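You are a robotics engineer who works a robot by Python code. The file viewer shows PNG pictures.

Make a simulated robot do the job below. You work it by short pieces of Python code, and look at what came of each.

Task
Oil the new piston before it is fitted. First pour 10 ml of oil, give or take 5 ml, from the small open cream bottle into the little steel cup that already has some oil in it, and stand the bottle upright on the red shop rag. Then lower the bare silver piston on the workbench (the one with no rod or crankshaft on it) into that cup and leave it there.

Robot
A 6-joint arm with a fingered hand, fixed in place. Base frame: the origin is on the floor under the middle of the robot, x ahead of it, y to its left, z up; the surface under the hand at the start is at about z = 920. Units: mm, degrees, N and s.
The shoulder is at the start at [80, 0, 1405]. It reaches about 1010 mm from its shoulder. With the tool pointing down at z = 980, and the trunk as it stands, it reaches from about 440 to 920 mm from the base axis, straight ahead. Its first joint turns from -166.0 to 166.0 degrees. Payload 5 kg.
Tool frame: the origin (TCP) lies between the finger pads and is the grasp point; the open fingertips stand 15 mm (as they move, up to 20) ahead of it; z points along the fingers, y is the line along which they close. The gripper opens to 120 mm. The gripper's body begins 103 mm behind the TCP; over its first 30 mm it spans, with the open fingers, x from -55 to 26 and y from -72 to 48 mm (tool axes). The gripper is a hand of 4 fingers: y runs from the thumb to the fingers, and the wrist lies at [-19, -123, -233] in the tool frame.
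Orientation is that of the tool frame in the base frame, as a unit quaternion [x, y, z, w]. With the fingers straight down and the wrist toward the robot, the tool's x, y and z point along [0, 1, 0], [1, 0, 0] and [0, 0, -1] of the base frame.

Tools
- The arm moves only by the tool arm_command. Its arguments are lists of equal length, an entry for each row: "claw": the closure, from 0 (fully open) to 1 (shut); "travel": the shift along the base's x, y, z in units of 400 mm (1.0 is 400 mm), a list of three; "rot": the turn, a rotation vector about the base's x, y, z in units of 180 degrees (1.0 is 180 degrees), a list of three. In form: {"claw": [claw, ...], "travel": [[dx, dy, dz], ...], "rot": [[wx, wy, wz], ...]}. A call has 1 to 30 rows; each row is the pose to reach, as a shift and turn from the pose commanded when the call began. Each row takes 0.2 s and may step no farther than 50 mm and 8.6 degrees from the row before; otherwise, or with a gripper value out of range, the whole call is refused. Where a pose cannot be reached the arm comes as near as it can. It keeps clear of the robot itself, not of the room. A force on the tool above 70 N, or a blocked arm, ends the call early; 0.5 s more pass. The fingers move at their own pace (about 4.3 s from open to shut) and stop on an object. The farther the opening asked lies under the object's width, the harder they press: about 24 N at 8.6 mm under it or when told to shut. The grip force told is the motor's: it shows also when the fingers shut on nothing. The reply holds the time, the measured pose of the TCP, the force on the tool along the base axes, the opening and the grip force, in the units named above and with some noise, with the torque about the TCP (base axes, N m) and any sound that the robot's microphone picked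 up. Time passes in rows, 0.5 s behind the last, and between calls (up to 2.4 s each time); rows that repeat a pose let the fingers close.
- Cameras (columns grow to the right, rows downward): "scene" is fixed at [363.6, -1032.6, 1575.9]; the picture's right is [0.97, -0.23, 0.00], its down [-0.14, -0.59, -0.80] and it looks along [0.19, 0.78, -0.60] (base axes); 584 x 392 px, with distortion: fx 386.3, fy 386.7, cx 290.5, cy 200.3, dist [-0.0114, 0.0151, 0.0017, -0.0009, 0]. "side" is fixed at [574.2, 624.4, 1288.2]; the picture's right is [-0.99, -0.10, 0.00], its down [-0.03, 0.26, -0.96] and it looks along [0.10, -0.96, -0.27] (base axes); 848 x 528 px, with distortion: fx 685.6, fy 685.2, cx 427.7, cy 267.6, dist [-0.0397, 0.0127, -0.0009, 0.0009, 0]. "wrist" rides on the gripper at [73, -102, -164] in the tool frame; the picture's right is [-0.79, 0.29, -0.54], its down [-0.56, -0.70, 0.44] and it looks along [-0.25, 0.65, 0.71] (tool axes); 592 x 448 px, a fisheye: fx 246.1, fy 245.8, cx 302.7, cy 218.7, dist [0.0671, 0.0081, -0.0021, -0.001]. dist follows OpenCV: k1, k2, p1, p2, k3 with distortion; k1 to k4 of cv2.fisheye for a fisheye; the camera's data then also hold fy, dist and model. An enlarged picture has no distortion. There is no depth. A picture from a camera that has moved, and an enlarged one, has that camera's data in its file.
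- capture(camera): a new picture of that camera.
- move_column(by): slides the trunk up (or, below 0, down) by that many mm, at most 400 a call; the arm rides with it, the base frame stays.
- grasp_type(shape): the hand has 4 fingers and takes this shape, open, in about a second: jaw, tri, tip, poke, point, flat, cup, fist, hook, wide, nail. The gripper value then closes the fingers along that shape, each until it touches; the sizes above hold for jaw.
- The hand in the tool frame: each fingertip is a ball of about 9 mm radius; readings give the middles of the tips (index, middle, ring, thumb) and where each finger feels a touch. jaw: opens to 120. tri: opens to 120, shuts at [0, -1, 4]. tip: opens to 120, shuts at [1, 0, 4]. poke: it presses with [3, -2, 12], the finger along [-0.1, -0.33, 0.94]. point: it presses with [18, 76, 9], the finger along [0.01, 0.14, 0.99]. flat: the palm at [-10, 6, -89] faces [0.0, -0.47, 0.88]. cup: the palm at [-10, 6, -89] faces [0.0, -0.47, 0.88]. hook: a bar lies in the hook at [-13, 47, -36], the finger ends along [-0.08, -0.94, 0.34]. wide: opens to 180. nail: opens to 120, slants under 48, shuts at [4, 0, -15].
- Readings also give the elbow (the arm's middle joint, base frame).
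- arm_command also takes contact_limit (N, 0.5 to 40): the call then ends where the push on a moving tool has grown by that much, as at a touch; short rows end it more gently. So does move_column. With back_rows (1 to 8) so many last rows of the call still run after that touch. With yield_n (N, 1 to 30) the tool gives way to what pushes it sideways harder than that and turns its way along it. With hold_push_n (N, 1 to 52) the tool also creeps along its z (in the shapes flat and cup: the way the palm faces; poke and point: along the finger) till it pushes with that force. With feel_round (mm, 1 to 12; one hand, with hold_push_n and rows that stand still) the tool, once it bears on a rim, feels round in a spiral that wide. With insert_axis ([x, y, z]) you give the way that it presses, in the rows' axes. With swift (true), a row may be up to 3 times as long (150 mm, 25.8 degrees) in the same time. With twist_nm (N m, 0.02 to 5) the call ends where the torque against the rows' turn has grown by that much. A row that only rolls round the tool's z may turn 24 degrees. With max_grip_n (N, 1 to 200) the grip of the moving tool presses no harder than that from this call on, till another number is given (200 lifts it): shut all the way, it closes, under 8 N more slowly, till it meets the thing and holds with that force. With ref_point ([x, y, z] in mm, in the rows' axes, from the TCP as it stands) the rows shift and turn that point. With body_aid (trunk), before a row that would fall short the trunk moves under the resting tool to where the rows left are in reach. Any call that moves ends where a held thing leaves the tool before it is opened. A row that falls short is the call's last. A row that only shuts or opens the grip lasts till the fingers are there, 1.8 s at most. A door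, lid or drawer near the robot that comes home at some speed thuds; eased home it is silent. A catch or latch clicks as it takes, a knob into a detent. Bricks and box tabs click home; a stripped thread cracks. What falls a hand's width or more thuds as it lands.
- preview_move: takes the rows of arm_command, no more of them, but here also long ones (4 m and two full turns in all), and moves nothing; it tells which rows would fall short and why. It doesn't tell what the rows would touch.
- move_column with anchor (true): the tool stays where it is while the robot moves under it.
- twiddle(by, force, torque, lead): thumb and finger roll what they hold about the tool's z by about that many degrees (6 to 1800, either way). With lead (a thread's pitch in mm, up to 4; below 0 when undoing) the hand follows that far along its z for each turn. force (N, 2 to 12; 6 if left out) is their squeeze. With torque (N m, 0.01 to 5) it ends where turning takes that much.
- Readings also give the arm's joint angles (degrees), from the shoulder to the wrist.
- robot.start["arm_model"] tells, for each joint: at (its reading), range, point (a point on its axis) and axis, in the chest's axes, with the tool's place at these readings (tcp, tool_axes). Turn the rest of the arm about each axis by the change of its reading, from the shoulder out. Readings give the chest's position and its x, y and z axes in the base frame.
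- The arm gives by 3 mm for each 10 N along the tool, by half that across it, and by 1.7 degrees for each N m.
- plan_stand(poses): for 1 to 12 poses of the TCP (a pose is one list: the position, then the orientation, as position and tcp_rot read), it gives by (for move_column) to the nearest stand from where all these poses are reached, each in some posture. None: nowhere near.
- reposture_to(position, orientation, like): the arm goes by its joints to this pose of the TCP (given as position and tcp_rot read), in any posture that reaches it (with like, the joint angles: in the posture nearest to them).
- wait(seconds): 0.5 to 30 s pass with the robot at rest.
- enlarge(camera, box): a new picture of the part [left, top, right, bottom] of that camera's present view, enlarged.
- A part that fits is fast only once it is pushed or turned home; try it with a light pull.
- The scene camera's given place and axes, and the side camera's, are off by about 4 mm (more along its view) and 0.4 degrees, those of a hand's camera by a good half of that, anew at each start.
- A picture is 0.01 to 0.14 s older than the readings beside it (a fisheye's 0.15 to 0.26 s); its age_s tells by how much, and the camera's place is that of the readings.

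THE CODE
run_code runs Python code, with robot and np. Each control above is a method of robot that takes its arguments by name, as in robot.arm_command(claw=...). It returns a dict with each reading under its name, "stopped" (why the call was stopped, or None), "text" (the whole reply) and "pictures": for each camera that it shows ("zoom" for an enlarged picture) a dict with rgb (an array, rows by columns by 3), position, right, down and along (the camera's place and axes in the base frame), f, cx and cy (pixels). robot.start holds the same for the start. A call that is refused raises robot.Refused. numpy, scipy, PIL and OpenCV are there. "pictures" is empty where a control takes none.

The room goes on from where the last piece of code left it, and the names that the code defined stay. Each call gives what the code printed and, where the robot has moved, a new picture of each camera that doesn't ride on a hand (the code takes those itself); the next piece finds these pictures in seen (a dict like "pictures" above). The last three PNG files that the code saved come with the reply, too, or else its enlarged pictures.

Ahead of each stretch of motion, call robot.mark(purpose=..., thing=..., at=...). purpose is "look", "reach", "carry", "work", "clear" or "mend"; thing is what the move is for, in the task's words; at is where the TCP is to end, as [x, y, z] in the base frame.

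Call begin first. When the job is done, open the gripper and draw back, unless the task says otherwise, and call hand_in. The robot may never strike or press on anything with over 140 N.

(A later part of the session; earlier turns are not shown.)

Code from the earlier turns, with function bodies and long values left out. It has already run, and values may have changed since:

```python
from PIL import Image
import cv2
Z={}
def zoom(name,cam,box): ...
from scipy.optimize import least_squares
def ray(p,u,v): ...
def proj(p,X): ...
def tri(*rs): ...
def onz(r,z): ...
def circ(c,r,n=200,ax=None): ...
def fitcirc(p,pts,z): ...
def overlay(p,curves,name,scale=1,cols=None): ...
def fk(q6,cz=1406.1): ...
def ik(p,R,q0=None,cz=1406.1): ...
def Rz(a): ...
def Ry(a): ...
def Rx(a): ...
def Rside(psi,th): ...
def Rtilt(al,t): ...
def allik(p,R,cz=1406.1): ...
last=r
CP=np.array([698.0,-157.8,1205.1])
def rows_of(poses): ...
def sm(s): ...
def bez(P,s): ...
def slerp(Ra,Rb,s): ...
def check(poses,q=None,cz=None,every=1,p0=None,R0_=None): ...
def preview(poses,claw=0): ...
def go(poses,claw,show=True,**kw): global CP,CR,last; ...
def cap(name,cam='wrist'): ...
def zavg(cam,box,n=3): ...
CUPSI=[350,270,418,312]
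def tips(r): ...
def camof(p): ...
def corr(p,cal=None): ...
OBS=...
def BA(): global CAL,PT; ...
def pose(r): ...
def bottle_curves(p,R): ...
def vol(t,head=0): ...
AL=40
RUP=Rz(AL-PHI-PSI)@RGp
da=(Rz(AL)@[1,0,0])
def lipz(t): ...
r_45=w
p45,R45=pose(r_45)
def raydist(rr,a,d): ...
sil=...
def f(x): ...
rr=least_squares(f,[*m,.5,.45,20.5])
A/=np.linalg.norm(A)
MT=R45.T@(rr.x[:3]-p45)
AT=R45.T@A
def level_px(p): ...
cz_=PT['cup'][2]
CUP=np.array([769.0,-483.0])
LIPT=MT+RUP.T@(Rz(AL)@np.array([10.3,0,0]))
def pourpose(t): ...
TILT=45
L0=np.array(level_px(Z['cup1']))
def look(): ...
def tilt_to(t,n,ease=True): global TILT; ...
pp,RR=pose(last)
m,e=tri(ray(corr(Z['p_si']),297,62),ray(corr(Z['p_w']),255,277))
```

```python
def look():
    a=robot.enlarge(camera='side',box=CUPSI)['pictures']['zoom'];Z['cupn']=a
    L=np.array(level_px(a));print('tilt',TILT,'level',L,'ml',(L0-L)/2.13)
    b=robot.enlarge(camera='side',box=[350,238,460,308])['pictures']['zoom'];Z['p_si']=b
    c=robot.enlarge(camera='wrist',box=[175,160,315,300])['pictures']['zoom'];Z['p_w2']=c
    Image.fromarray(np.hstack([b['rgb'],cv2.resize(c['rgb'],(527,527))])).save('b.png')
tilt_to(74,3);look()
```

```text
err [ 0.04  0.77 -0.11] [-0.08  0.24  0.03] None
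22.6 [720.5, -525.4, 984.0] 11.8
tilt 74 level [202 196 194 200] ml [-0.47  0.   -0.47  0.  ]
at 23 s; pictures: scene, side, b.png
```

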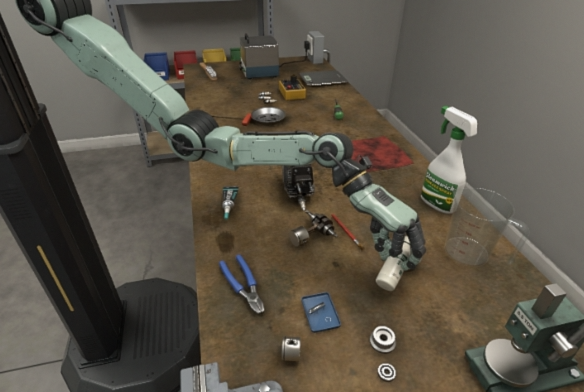

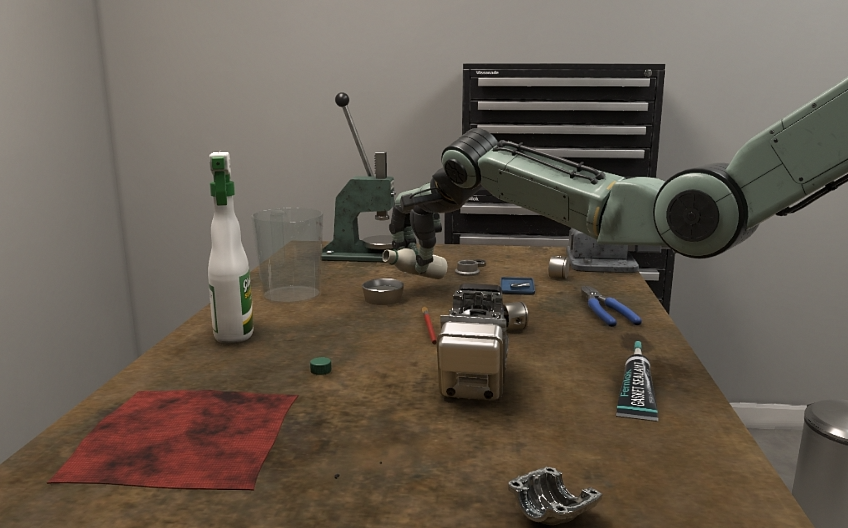

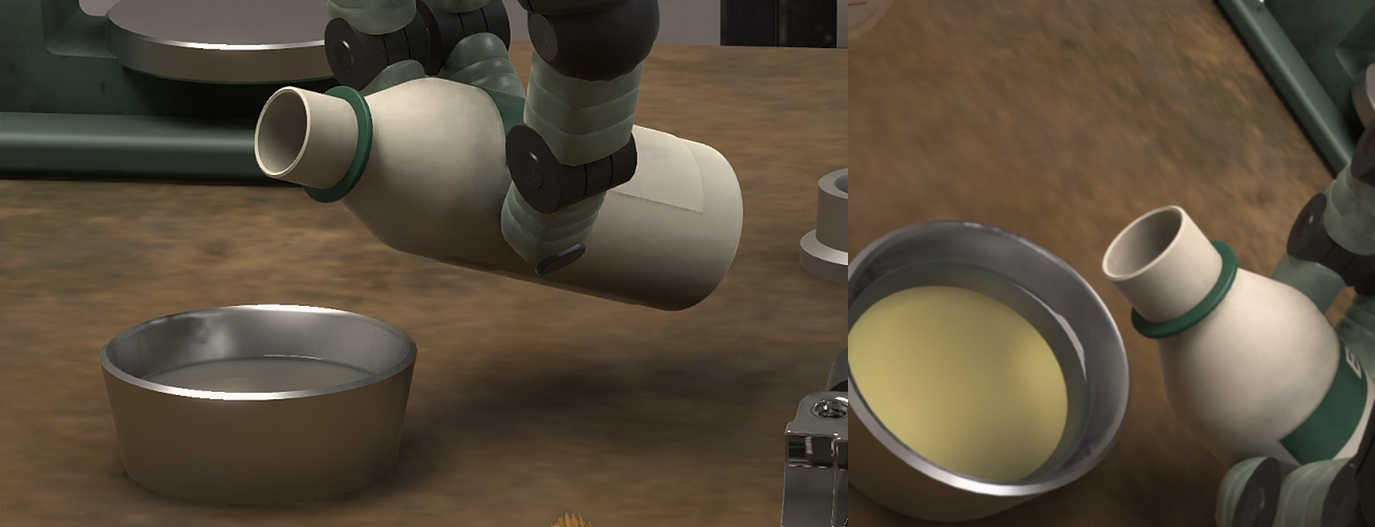

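```python
tilt_to(77.2,3);look()
```

```text
err [-2.06  1.49  0.26] [-0.18  0.04  0.05] None
23.6 [718.5, -524.6, 983.5] 12.3
tilt 77.2 level [202 196 194 200] ml [-0.47  0.   -0.47  0.  ]
at 24 s; pictures: scene, side, b.png
```

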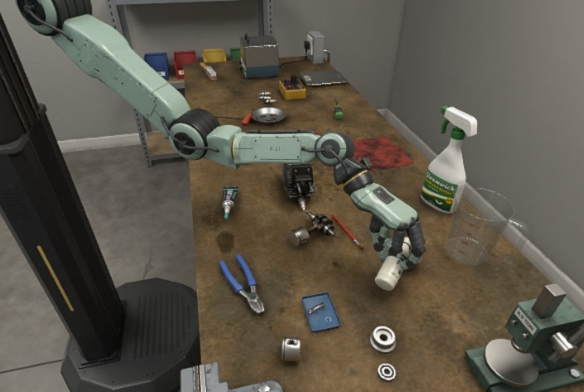

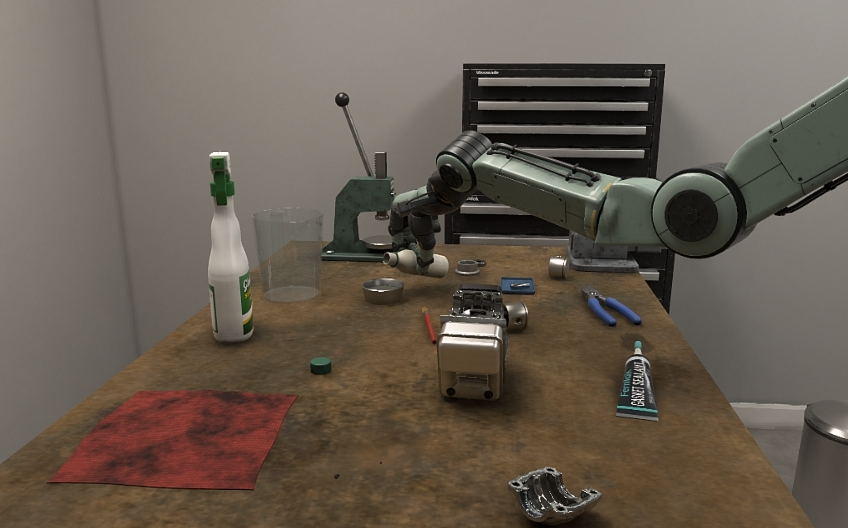

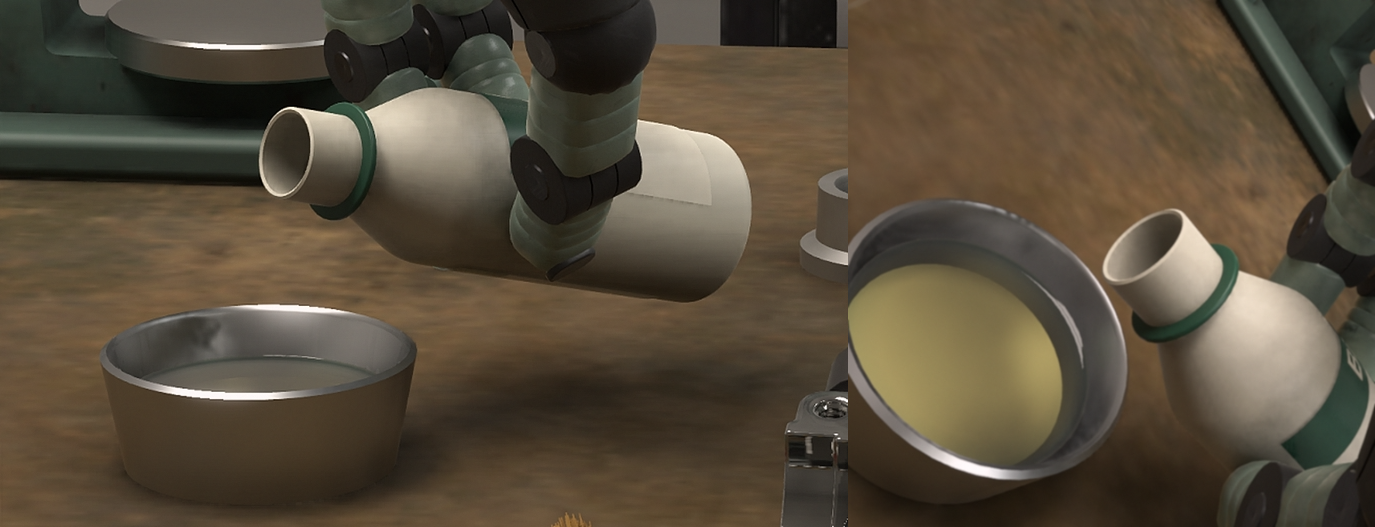

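```python
tilt_to(79.9,3);look()
```

```text
err [-1.15  1.72 -0.1 ] [ 0.24 -0.14 -0.  ] None
25.1 [719.6, -524.2, 982.4] 11.8
tilt 79.9 level [202 197 194 200] ml [-0.47 -0.47 -0.47  0.  ]
at 26 s; pictures: scene, side, b.png
```

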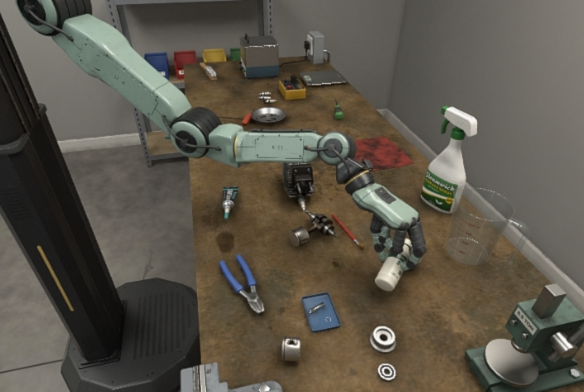

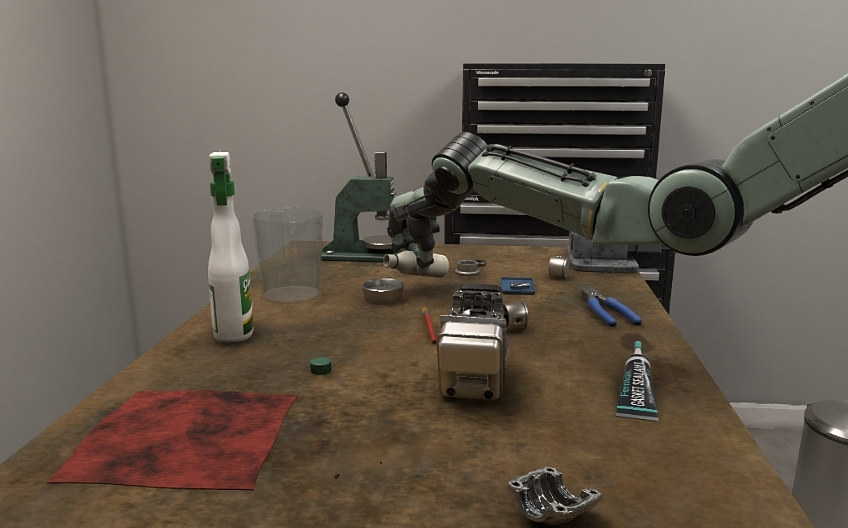

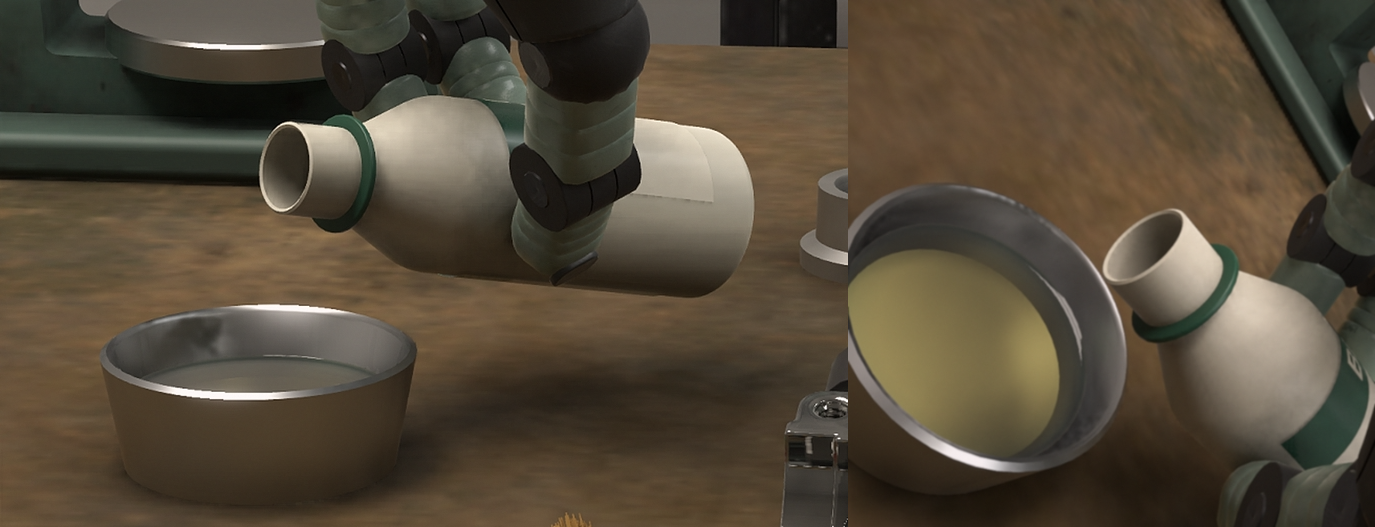

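```python
tilt_to(82.2,3);look()
```

```text
err [-0.29  1.42 -0.56] [ 0.08 -0.19  0.16] None
26.5 [720.7, -524.3, 981.3] 12.0
tilt 82.2 level [202 197 194 200] ml [-0.47 -0.47 -0.47  0.  ]
at 27 s; pictures: scene, side, b.png
```

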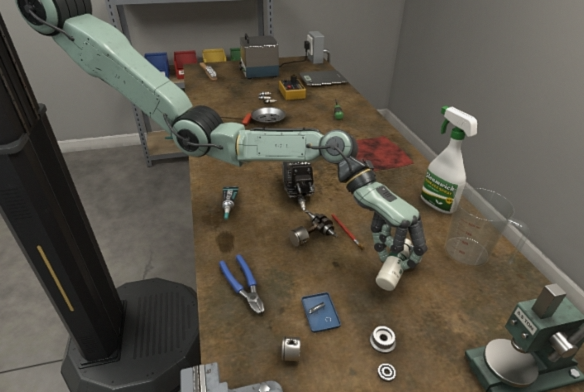

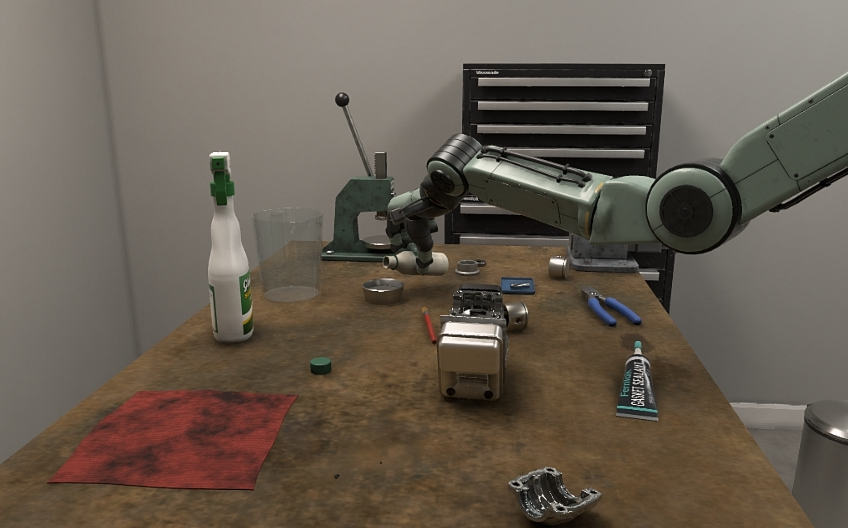

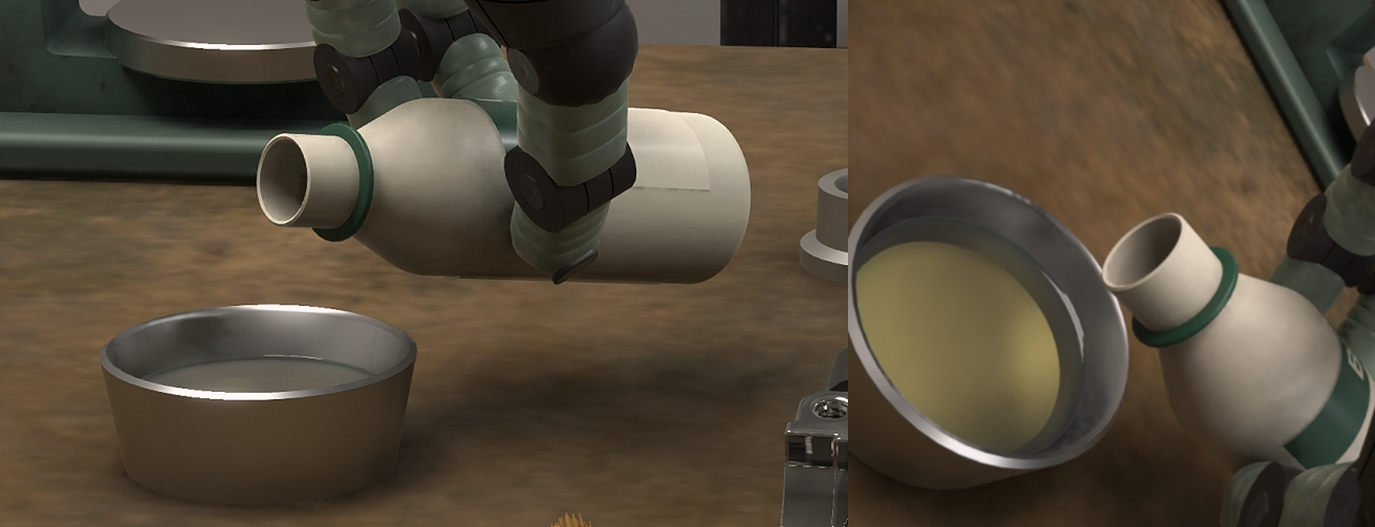

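```python
print(last['fingertips']);tilt_to(84.0,3);print(last['fingertips']);look()
```

```text
[[11.8, 25.5, 4.7], [-11.3, 25.3, 4.6], [-33.4, -4.8, -78.4], [-0.8, -26.8, 3.8]]
err [-0.33  1.42 -1.56] [-0.01 -0.02  0.09] None
28.1 [720.9, -524.1, 980.9] 12.1
[[10.3, 25.8, 5.2], [-11.3, 25.3, 4.6], [-33.4, -4.8, -78.4], [-0.8, -26.8, 3.8]]
tilt 84.0 level [202 197 194 200] ml [-0.47 -0.47 -0.47  0.  ]
at 29 s; pictures: scene, side, b.png
```

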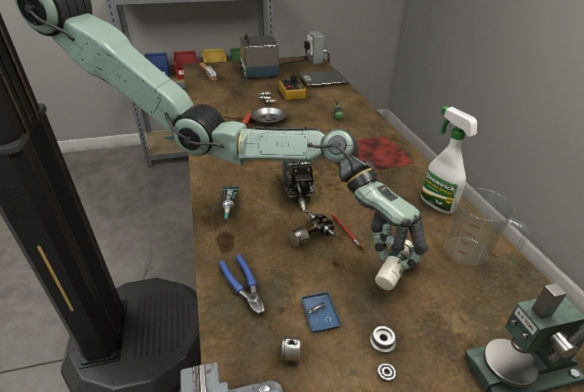

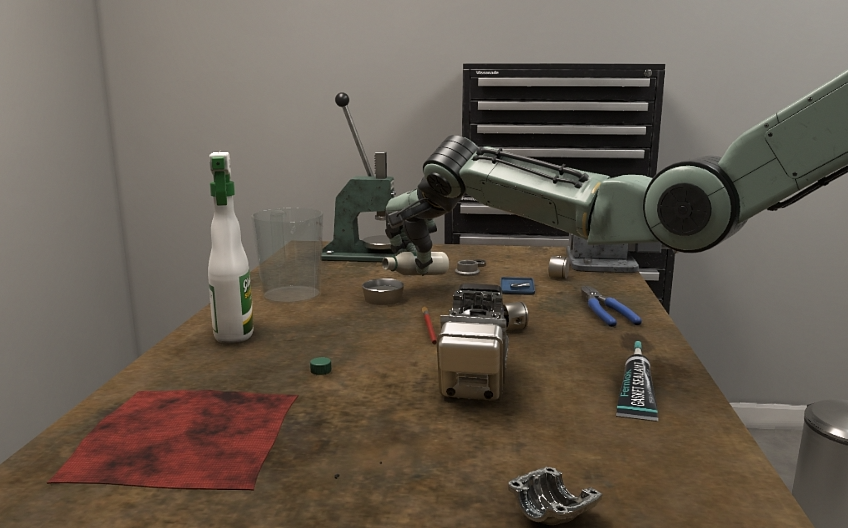

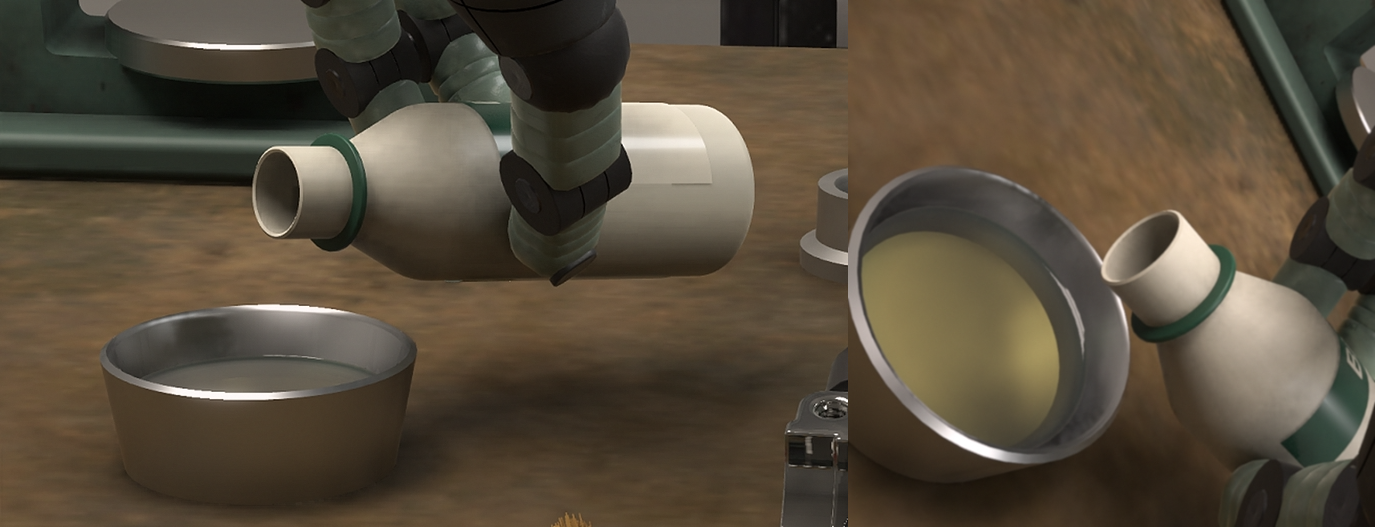

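```python
tilt_to(85.8,3);print(last['fingertips']);look()
```

```text
err [-2.62  0.48  0.8 ] [0.21 0.02 0.12] None
29.5 [718.9, -524.8, 984.0] 11.9
[[10.3, 25.8, 5.2], [-11.3, 25.3, 4.6], [-33.4, -4.8, -78.4], [-0.8, -26.8, 3.8]]
tilt 85.8 level [202 197 194 200] ml [-0.47 -0.47 -0.47  0.  ]
at 30 s; pictures: scene, side, b.png
```

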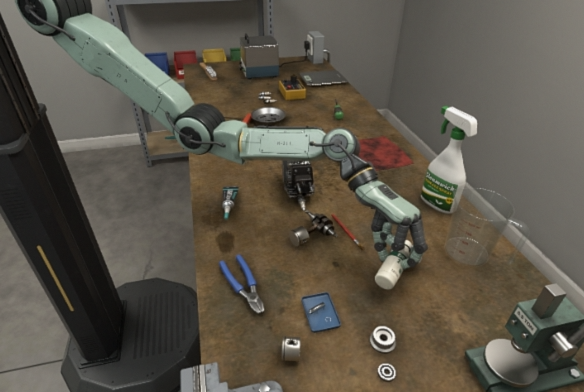

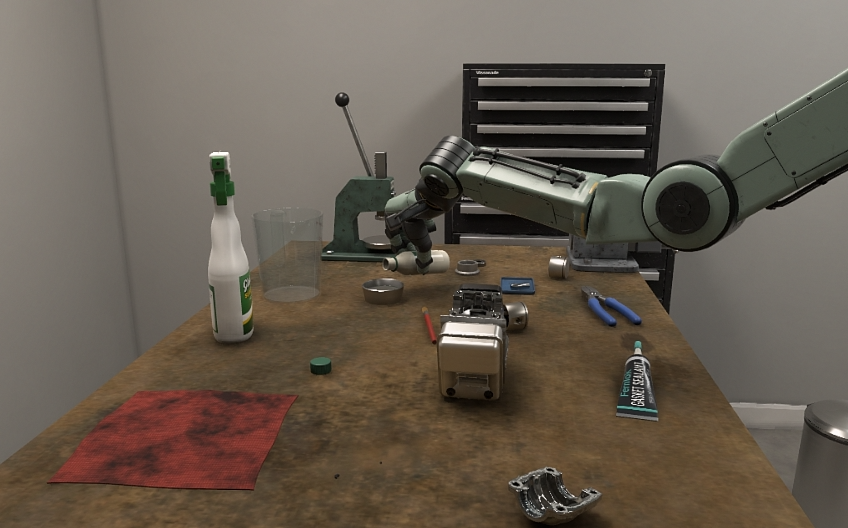

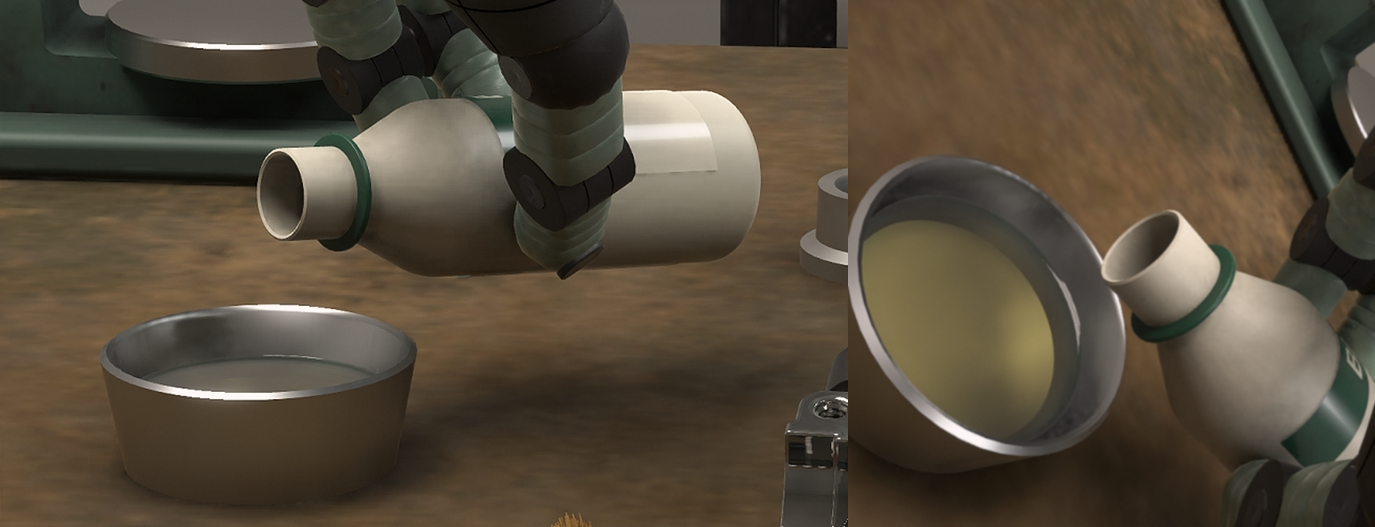

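```python
tilt_to(87.5,3);print(last['fingertips']);look()
```

```text
err [-2.53  3.02  0.12] [ 0.15 -0.07  0.01] None
31.4 [719.3, -522.0, 984.0] 12.3
[[11.5, 25.3, 4.0], [-11.3, 25.3, 4.6], [-33.4, -4.8, -78.4], [-0.8, -26.8, 3.8]]
tilt 87.5 level [202 197 194 200] ml [-0.47 -0.47 -0.47  0.  ]
at 32 s; pictures: scene, side, b.png
```

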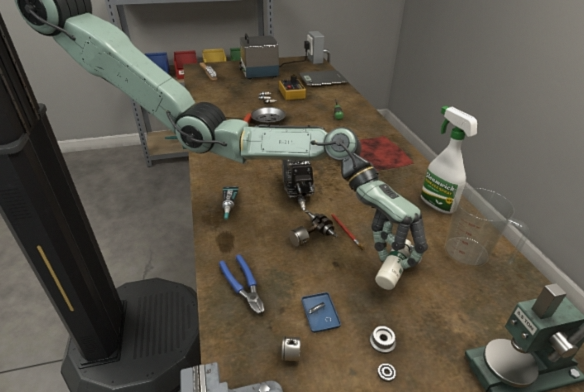

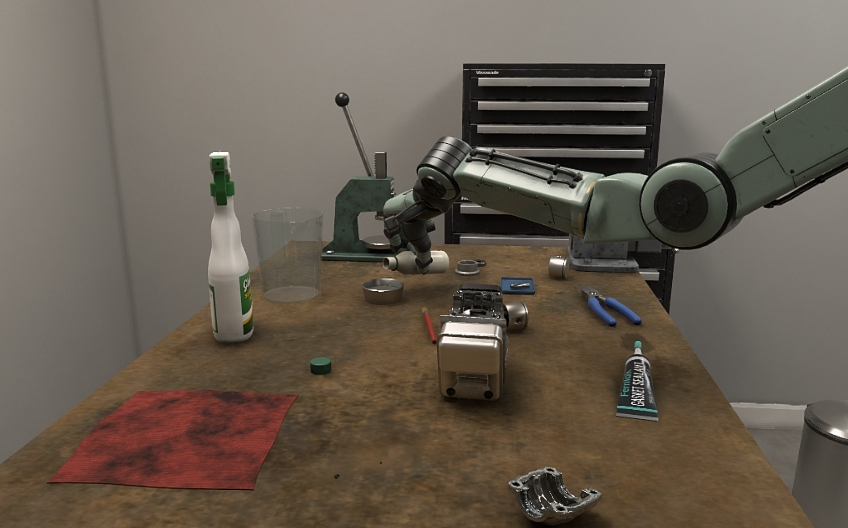

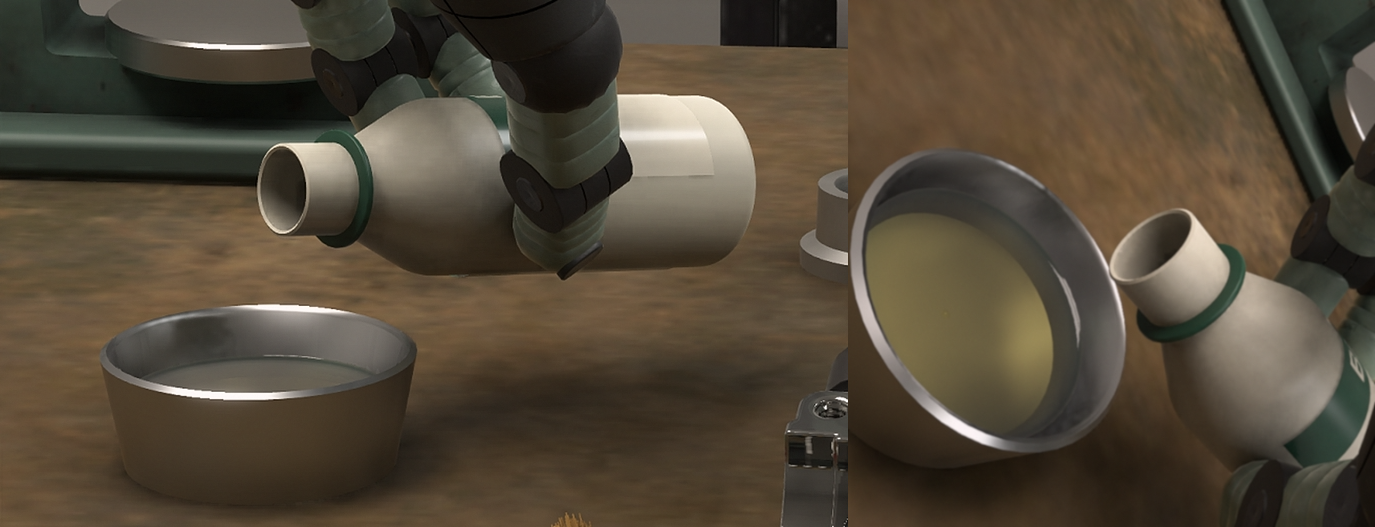

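```python
def level2(p):
    im=p['rgb'].astype(float);out=[]
    for x0,x1 in ((280,300),(305,325),(335,355),(520,540),(545,565)):
        g=im[120:250,x0:x1,0].mean(1);g=cv2.GaussianBlur(g[:,None],(1,0),sigmaX=0.1,sigmaY=1.5)[:,0]
        d=np.diff(np.log(g));out.append(120+np.argmin(d[25:100])+25)
    return np.array(out)
def stream(p):
    im=p['rgb'][35:95,330:520].astype(float).mean(0);im=cv2.GaussianBlur(im[None],(0,0),2)[0]
    return float(np.abs(im[6:]-im[:-6]).max())
LB=level2(Z['cupn']);print(LB,level2(Z['cup0']),stream(Z['cupn']),stream(Z['cup0']))
FR=[]
def gauge():
    r=robot.enlarge(camera='side',box=CUPSI);p=r['pictures']['zoom'];FR.append(p['rgb']);Z['cupn']=p
    v=(LB-level2(p))/2.13;print('  t',r.get('time'),'ml',v.round(1),'stream %.1f'%stream(p));return float(np.median(v)),stream(p)
def pour_step(t):
    tilt_to(t,3);print(last['fingertips'])
    v,s=gauge();pv=0
    if v<1 and s<14: return False
    for k in range(16):
        dv=v-pv
        if v+dv*0.9>=9.3: break
        if k>=4 and v<1: break
        pv=v
        if k>=1 and dv<0.5 and v>=1: tilt_to(TILT+0.6,1)
        else: robot.wait(seconds=0.5)
        v,s=gauge()
    tilt_to(TILT-14,3,ease=False);return True
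done=pour_step(89.2);print(done);look()
if done: Image.fromarray(np.vstack([np.hstack([cv2.resize(FR[min(len(FR)-1,(4*j+i)*max(1,len(FR)//8))],(424,264)) for i in range(4)]) for j in range(2)])).save('a.png')
```

```text
[206 201 198 200 205] [205 201 197 200 205] 2.5400547115820444 2.4411507805261294
err [-0.98  1.03 -0.25] [ 0.1  -0.14  0.01] None
33.0 [721.2, -523.7, 984.3] 11.8
[[11.5, 25.3, 4.0], [-11.6, 25.9, 4.3], [-33.4, -4.8, -78.4], [-0.9, -27.1, 4.5]]
  t None ml [0.  0.  0.5 0.  0. ] stream 2.5
False
tilt 89.2 level [202 197 194 200] ml [-0.47 -0.47 -0.47  0.  ]
at 34 s; pictures: scene, side, b.png
```

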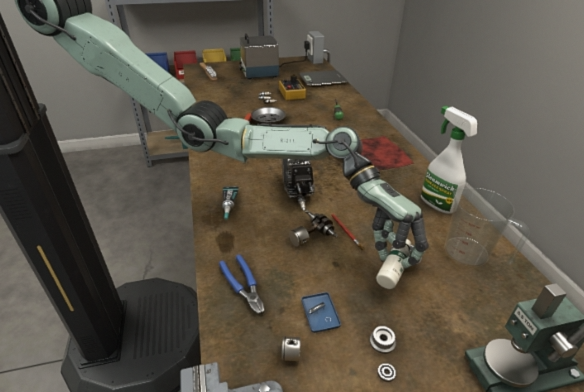

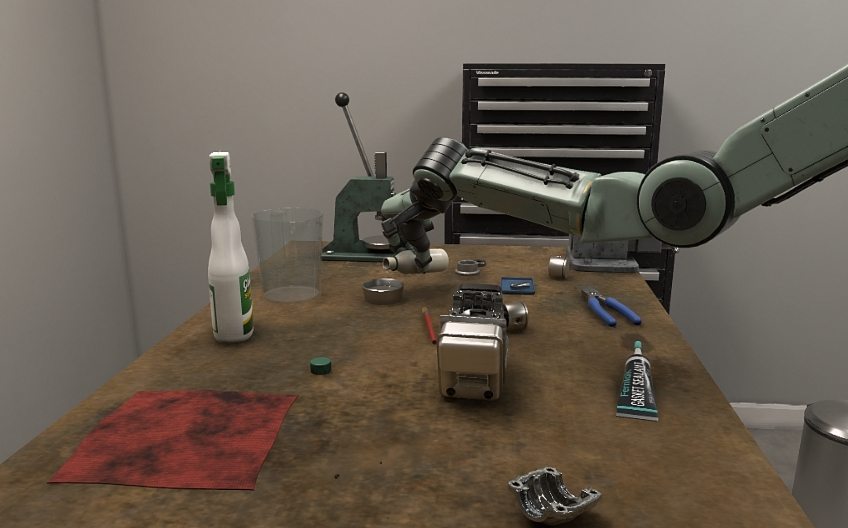

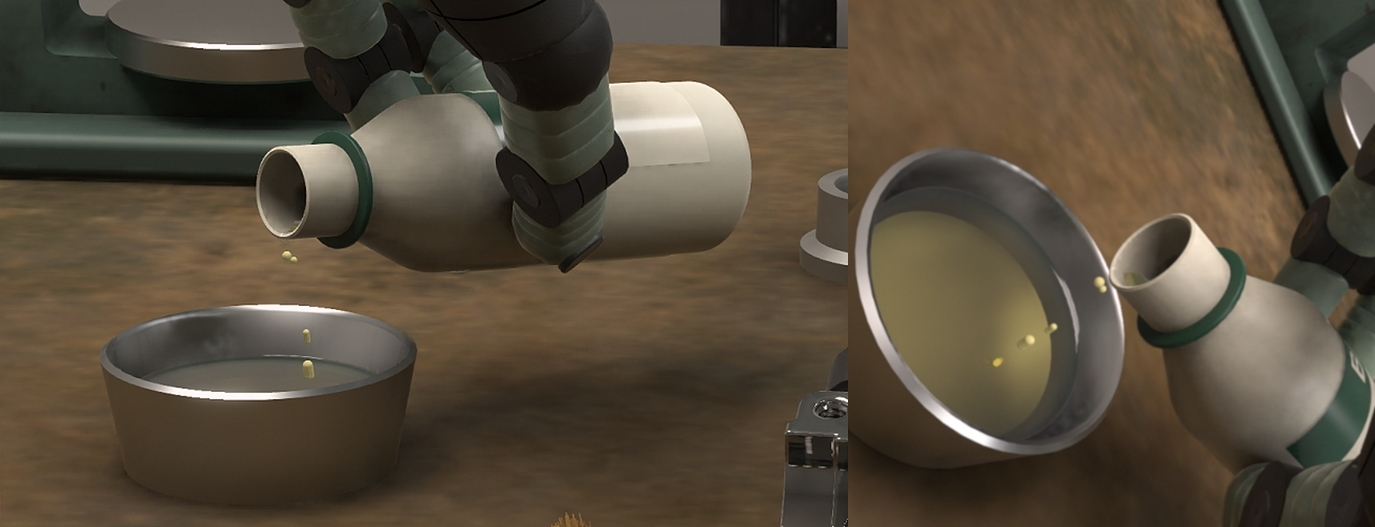

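```python
FR=[]
CUP=CUP+3*da[:2]
v,s=gauge()
if v<3: tilt_to(TILT+1.6,3)
pv=v;v,s=gauge()
for k in range(18):
    dv=v-pv
    if v+dv*0.9>=9.6: break
    if k>=3 and v<1: break
    pv=v
    if dv<0.6 and TILT<95: tilt_to(TILT+0.6,1)
    else: robot.wait(seconds=0.5)
    v,s=gauge()
TMAX=TILT
tilt_to(TILT-14,3,ease=False);gauge();look()
ii=np.linspace(0,len(FR)-1,8).round().astype(int)
Image.fromarray(np.vstack([np.hstack([cv2.resize(FR[ii[4*j+i]],(424,264)) for i in range(4)]) for j in range(2)])).save('a.png')
Image.fromarray(np.vstack([Z['cup1']['rgb'][80:300],Z['cupn']['rgb'][80:300]])).save('c.png')
```

```text
t None ml [0.  0.  0.5 0.  0. ] stream 2.4
err [-0.14  2.1  -0.07] [-0.02 -0.1   0.15] None
34.4 [724.7, -520.4, 985.1] 12.0
  t None ml [24.9 22.5  1.9  1.4  1.9] stream 5.2
  t None ml [28.6 21.6  3.3  3.3  3.3] stream 10.9
  t None ml [28.6  4.2  4.7  4.7  5.2] stream 2.5
  t None ml [28.2 21.6 21.1  5.6  6.1] stream 12.9
err [-0.63  0.78  1.45] [ 0.08 -0.11 -0.01] None
38.6 [722.2, -523.4, 984.8] 12.1
  t None ml [28.6  7.   7.5  6.6  7. ] stream 2.6
tilt 76.8 level [187 182 179 186] ml [6.57 6.57 6.57 6.57]
at 40 s; pictures: scene, side, b.png, a.png, c.png
```

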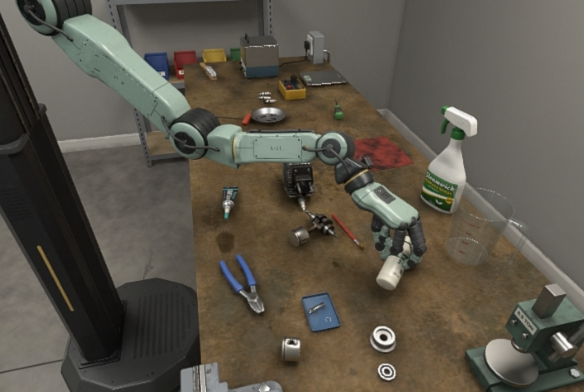

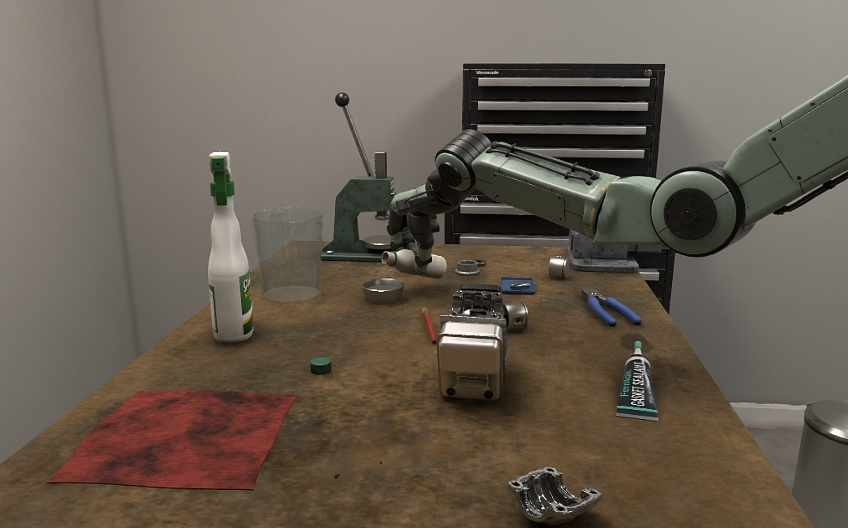

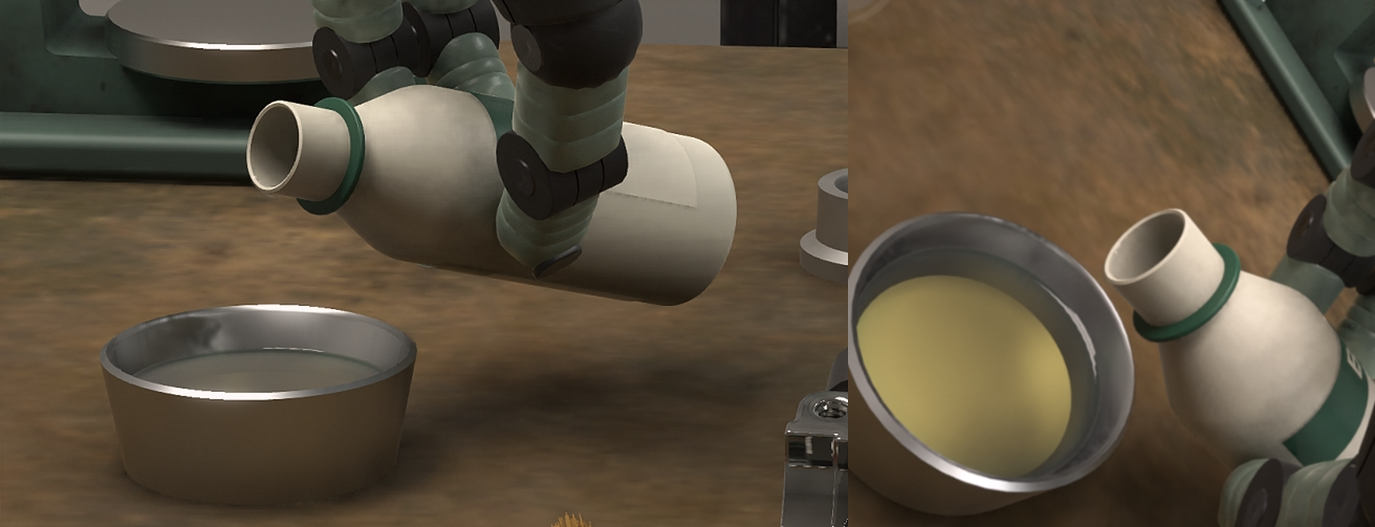

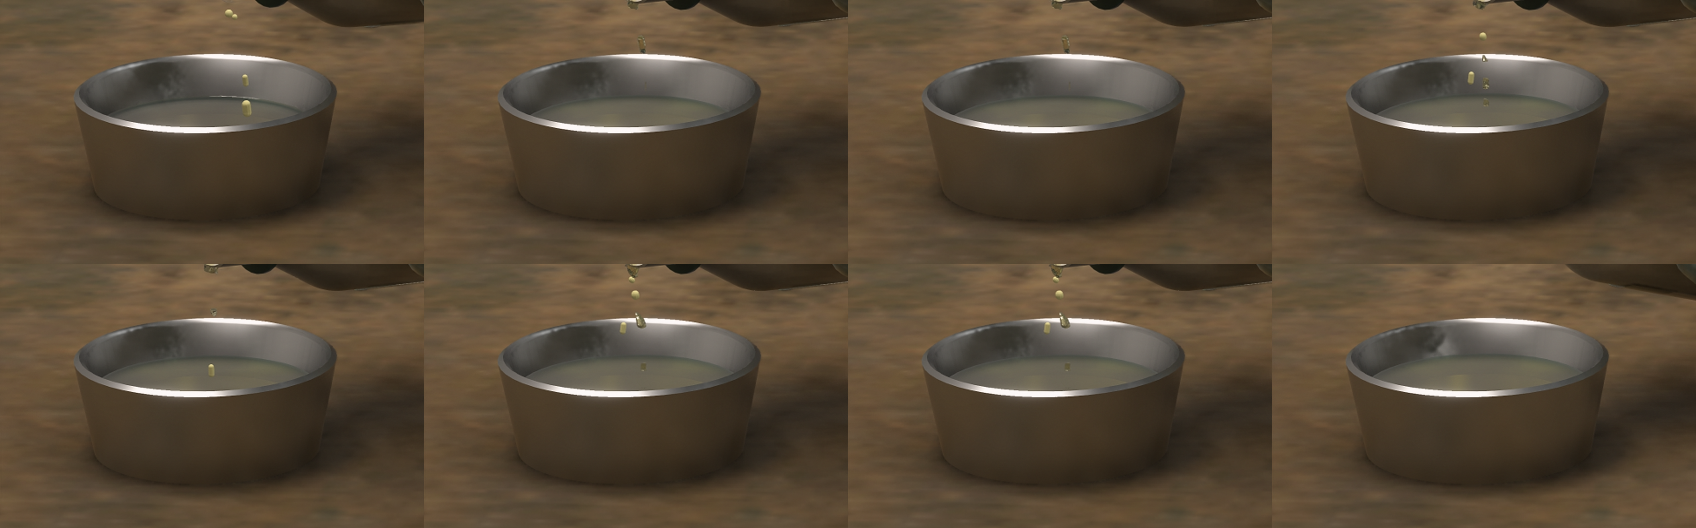

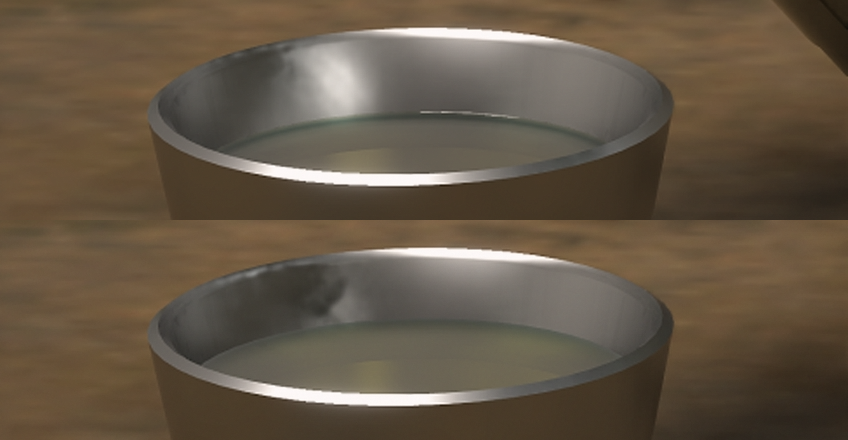

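```python
Z['cup2']=zavg('side',CUPSI,2)
print(level_px(Z['cup1']),level_px(Z['cup2']))
for x0,x1 in ((430,450),(470,490),(500,515)):
    o=[]
    for n in ('cup0','cup2'):
        g=Z[n]['rgb'][160:215,x0:x1].astype(float).mean((1,2));g=g-cv2.GaussianBlur(g[:,None],(1,0),sigmaX=.1,sigmaY=3)[:,0];k=np.argmax(g);w_=np.clip(g[k-1:k+2],0,None);o.append(160+k+(w_@[-1,0,1])/w_.sum())
    print(o,(o[0]-o[1])/2.13)
Image.fromarray(cv2.resize(np.vstack([Z['cup1']['rgb'][100:280,140:690],Z['cup2']['rgb'][100:280,140:690]]),None,fx=2,fy=2)).save('c.png')
```

```text
[201, 196, 193, 200] [190, 184, 181, 188]
[np.float64(191.57414808485282), np.float64(179.49720439218913)] 5.669926616274033
[np.float64(193.3457728550533), np.float64(181.2418280843009)] 5.682603178756999
[np.float64(195.94688077168814), np.float64(183.91510780612415)] 5.648719702142718
at 40 s; pictures: c.png
```

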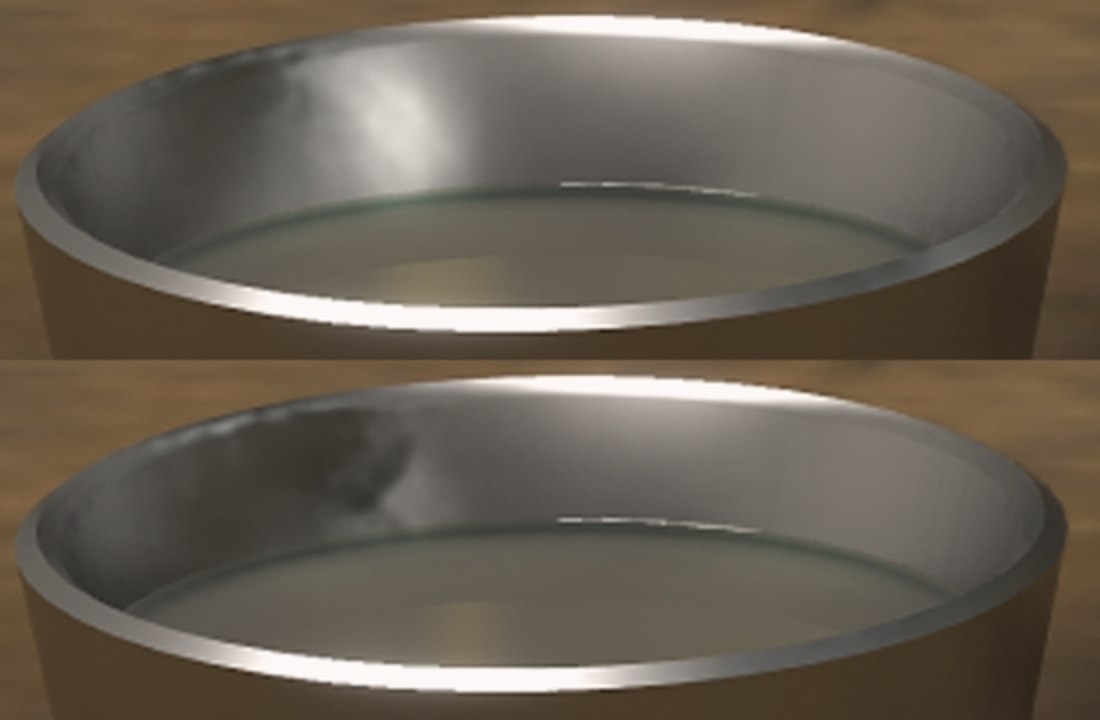

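```python
def level2(p):
    im=p['rgb'].astype(float);out=[]
    for x0,x1 in ((500,520),(522,542),(545,565)):
        g=im[120:250,x0:x1,0].mean(1);g=cv2.GaussianBlur(g[:,None],(1,0),sigmaX=0.1,sigmaY=1.5)[:,0]
        d=np.diff(np.log(g));out.append(120+np.argmin(d[40:100])+40)
    return np.array(out)
LB=level2(Z['cup0']);print([((LB-level2({'rgb':f}))/2.13).round(1) for f in FR])
FR=[]
robot.mark(purpose='work',thing='pour 10 ml of oil from the bottle into the little steel cup',at=pourpose(92)[0].round(0).tolist())
tilt_to(91.8,7);print(last['fingertips'])
pv=6.5;v,s=gauge()
for k in range(7):
    dv=v-pv
    if v+min(dv,3)*0.7>=10.6: break
    pv=v
    if k>=1 and dv<0.6 and TILT<93.5: tilt_to(TILT+0.6,1)
    else: robot.wait(seconds=0.5)
    v,s=gauge()
tilt_to(TILT-16,3,ease=False);gauge();look()
ii=np.linspace(0,len(FR)-1,8).round().astype(int)
Image.fromarray(np.vstack([np.hstack([cv2.resize(FR[ii[4*j+i]],(424,264)) for i in range(4)]) for j in range(2)])).save('a.png')
```

```text
[array([0. , 0.5, 0. ]), array([1.9, 1.9, 1.9]), array([3.8, 3.8, 3.3]), array([5.2, 5.2, 5.2]), array([6.1, 6.1, 6.1]), array([7., 7., 7.])]
err [-0.28  3.59 -0.25] [ 0.21 -0.04  0.01] None
41.4 [724.8, -518.7, 985.3] 12.5
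[[11.9, 26.1, 4.9], [-12.3, 25.7, 3.5], [-33.4, -4.8, -78.4], [0.5, -26.2, 3.1]]
  t None ml [8.5 8.5 8.5] stream 15.2
  t None ml [11.3 11.3 11.3] stream 2.4
err [-1.69  2.51  2.08] [ 0.18 -0.2  -0.  ] None
43.8 [721.1, -521.7, 985.7] 11.9
  t None ml [12.2 12.2 12.2] stream 2.5
tilt 75.8 level [160 171 168 175] ml [19.25 11.74 11.74 11.74]
at 44 s; pictures: scene, side, b.png, a.png
```

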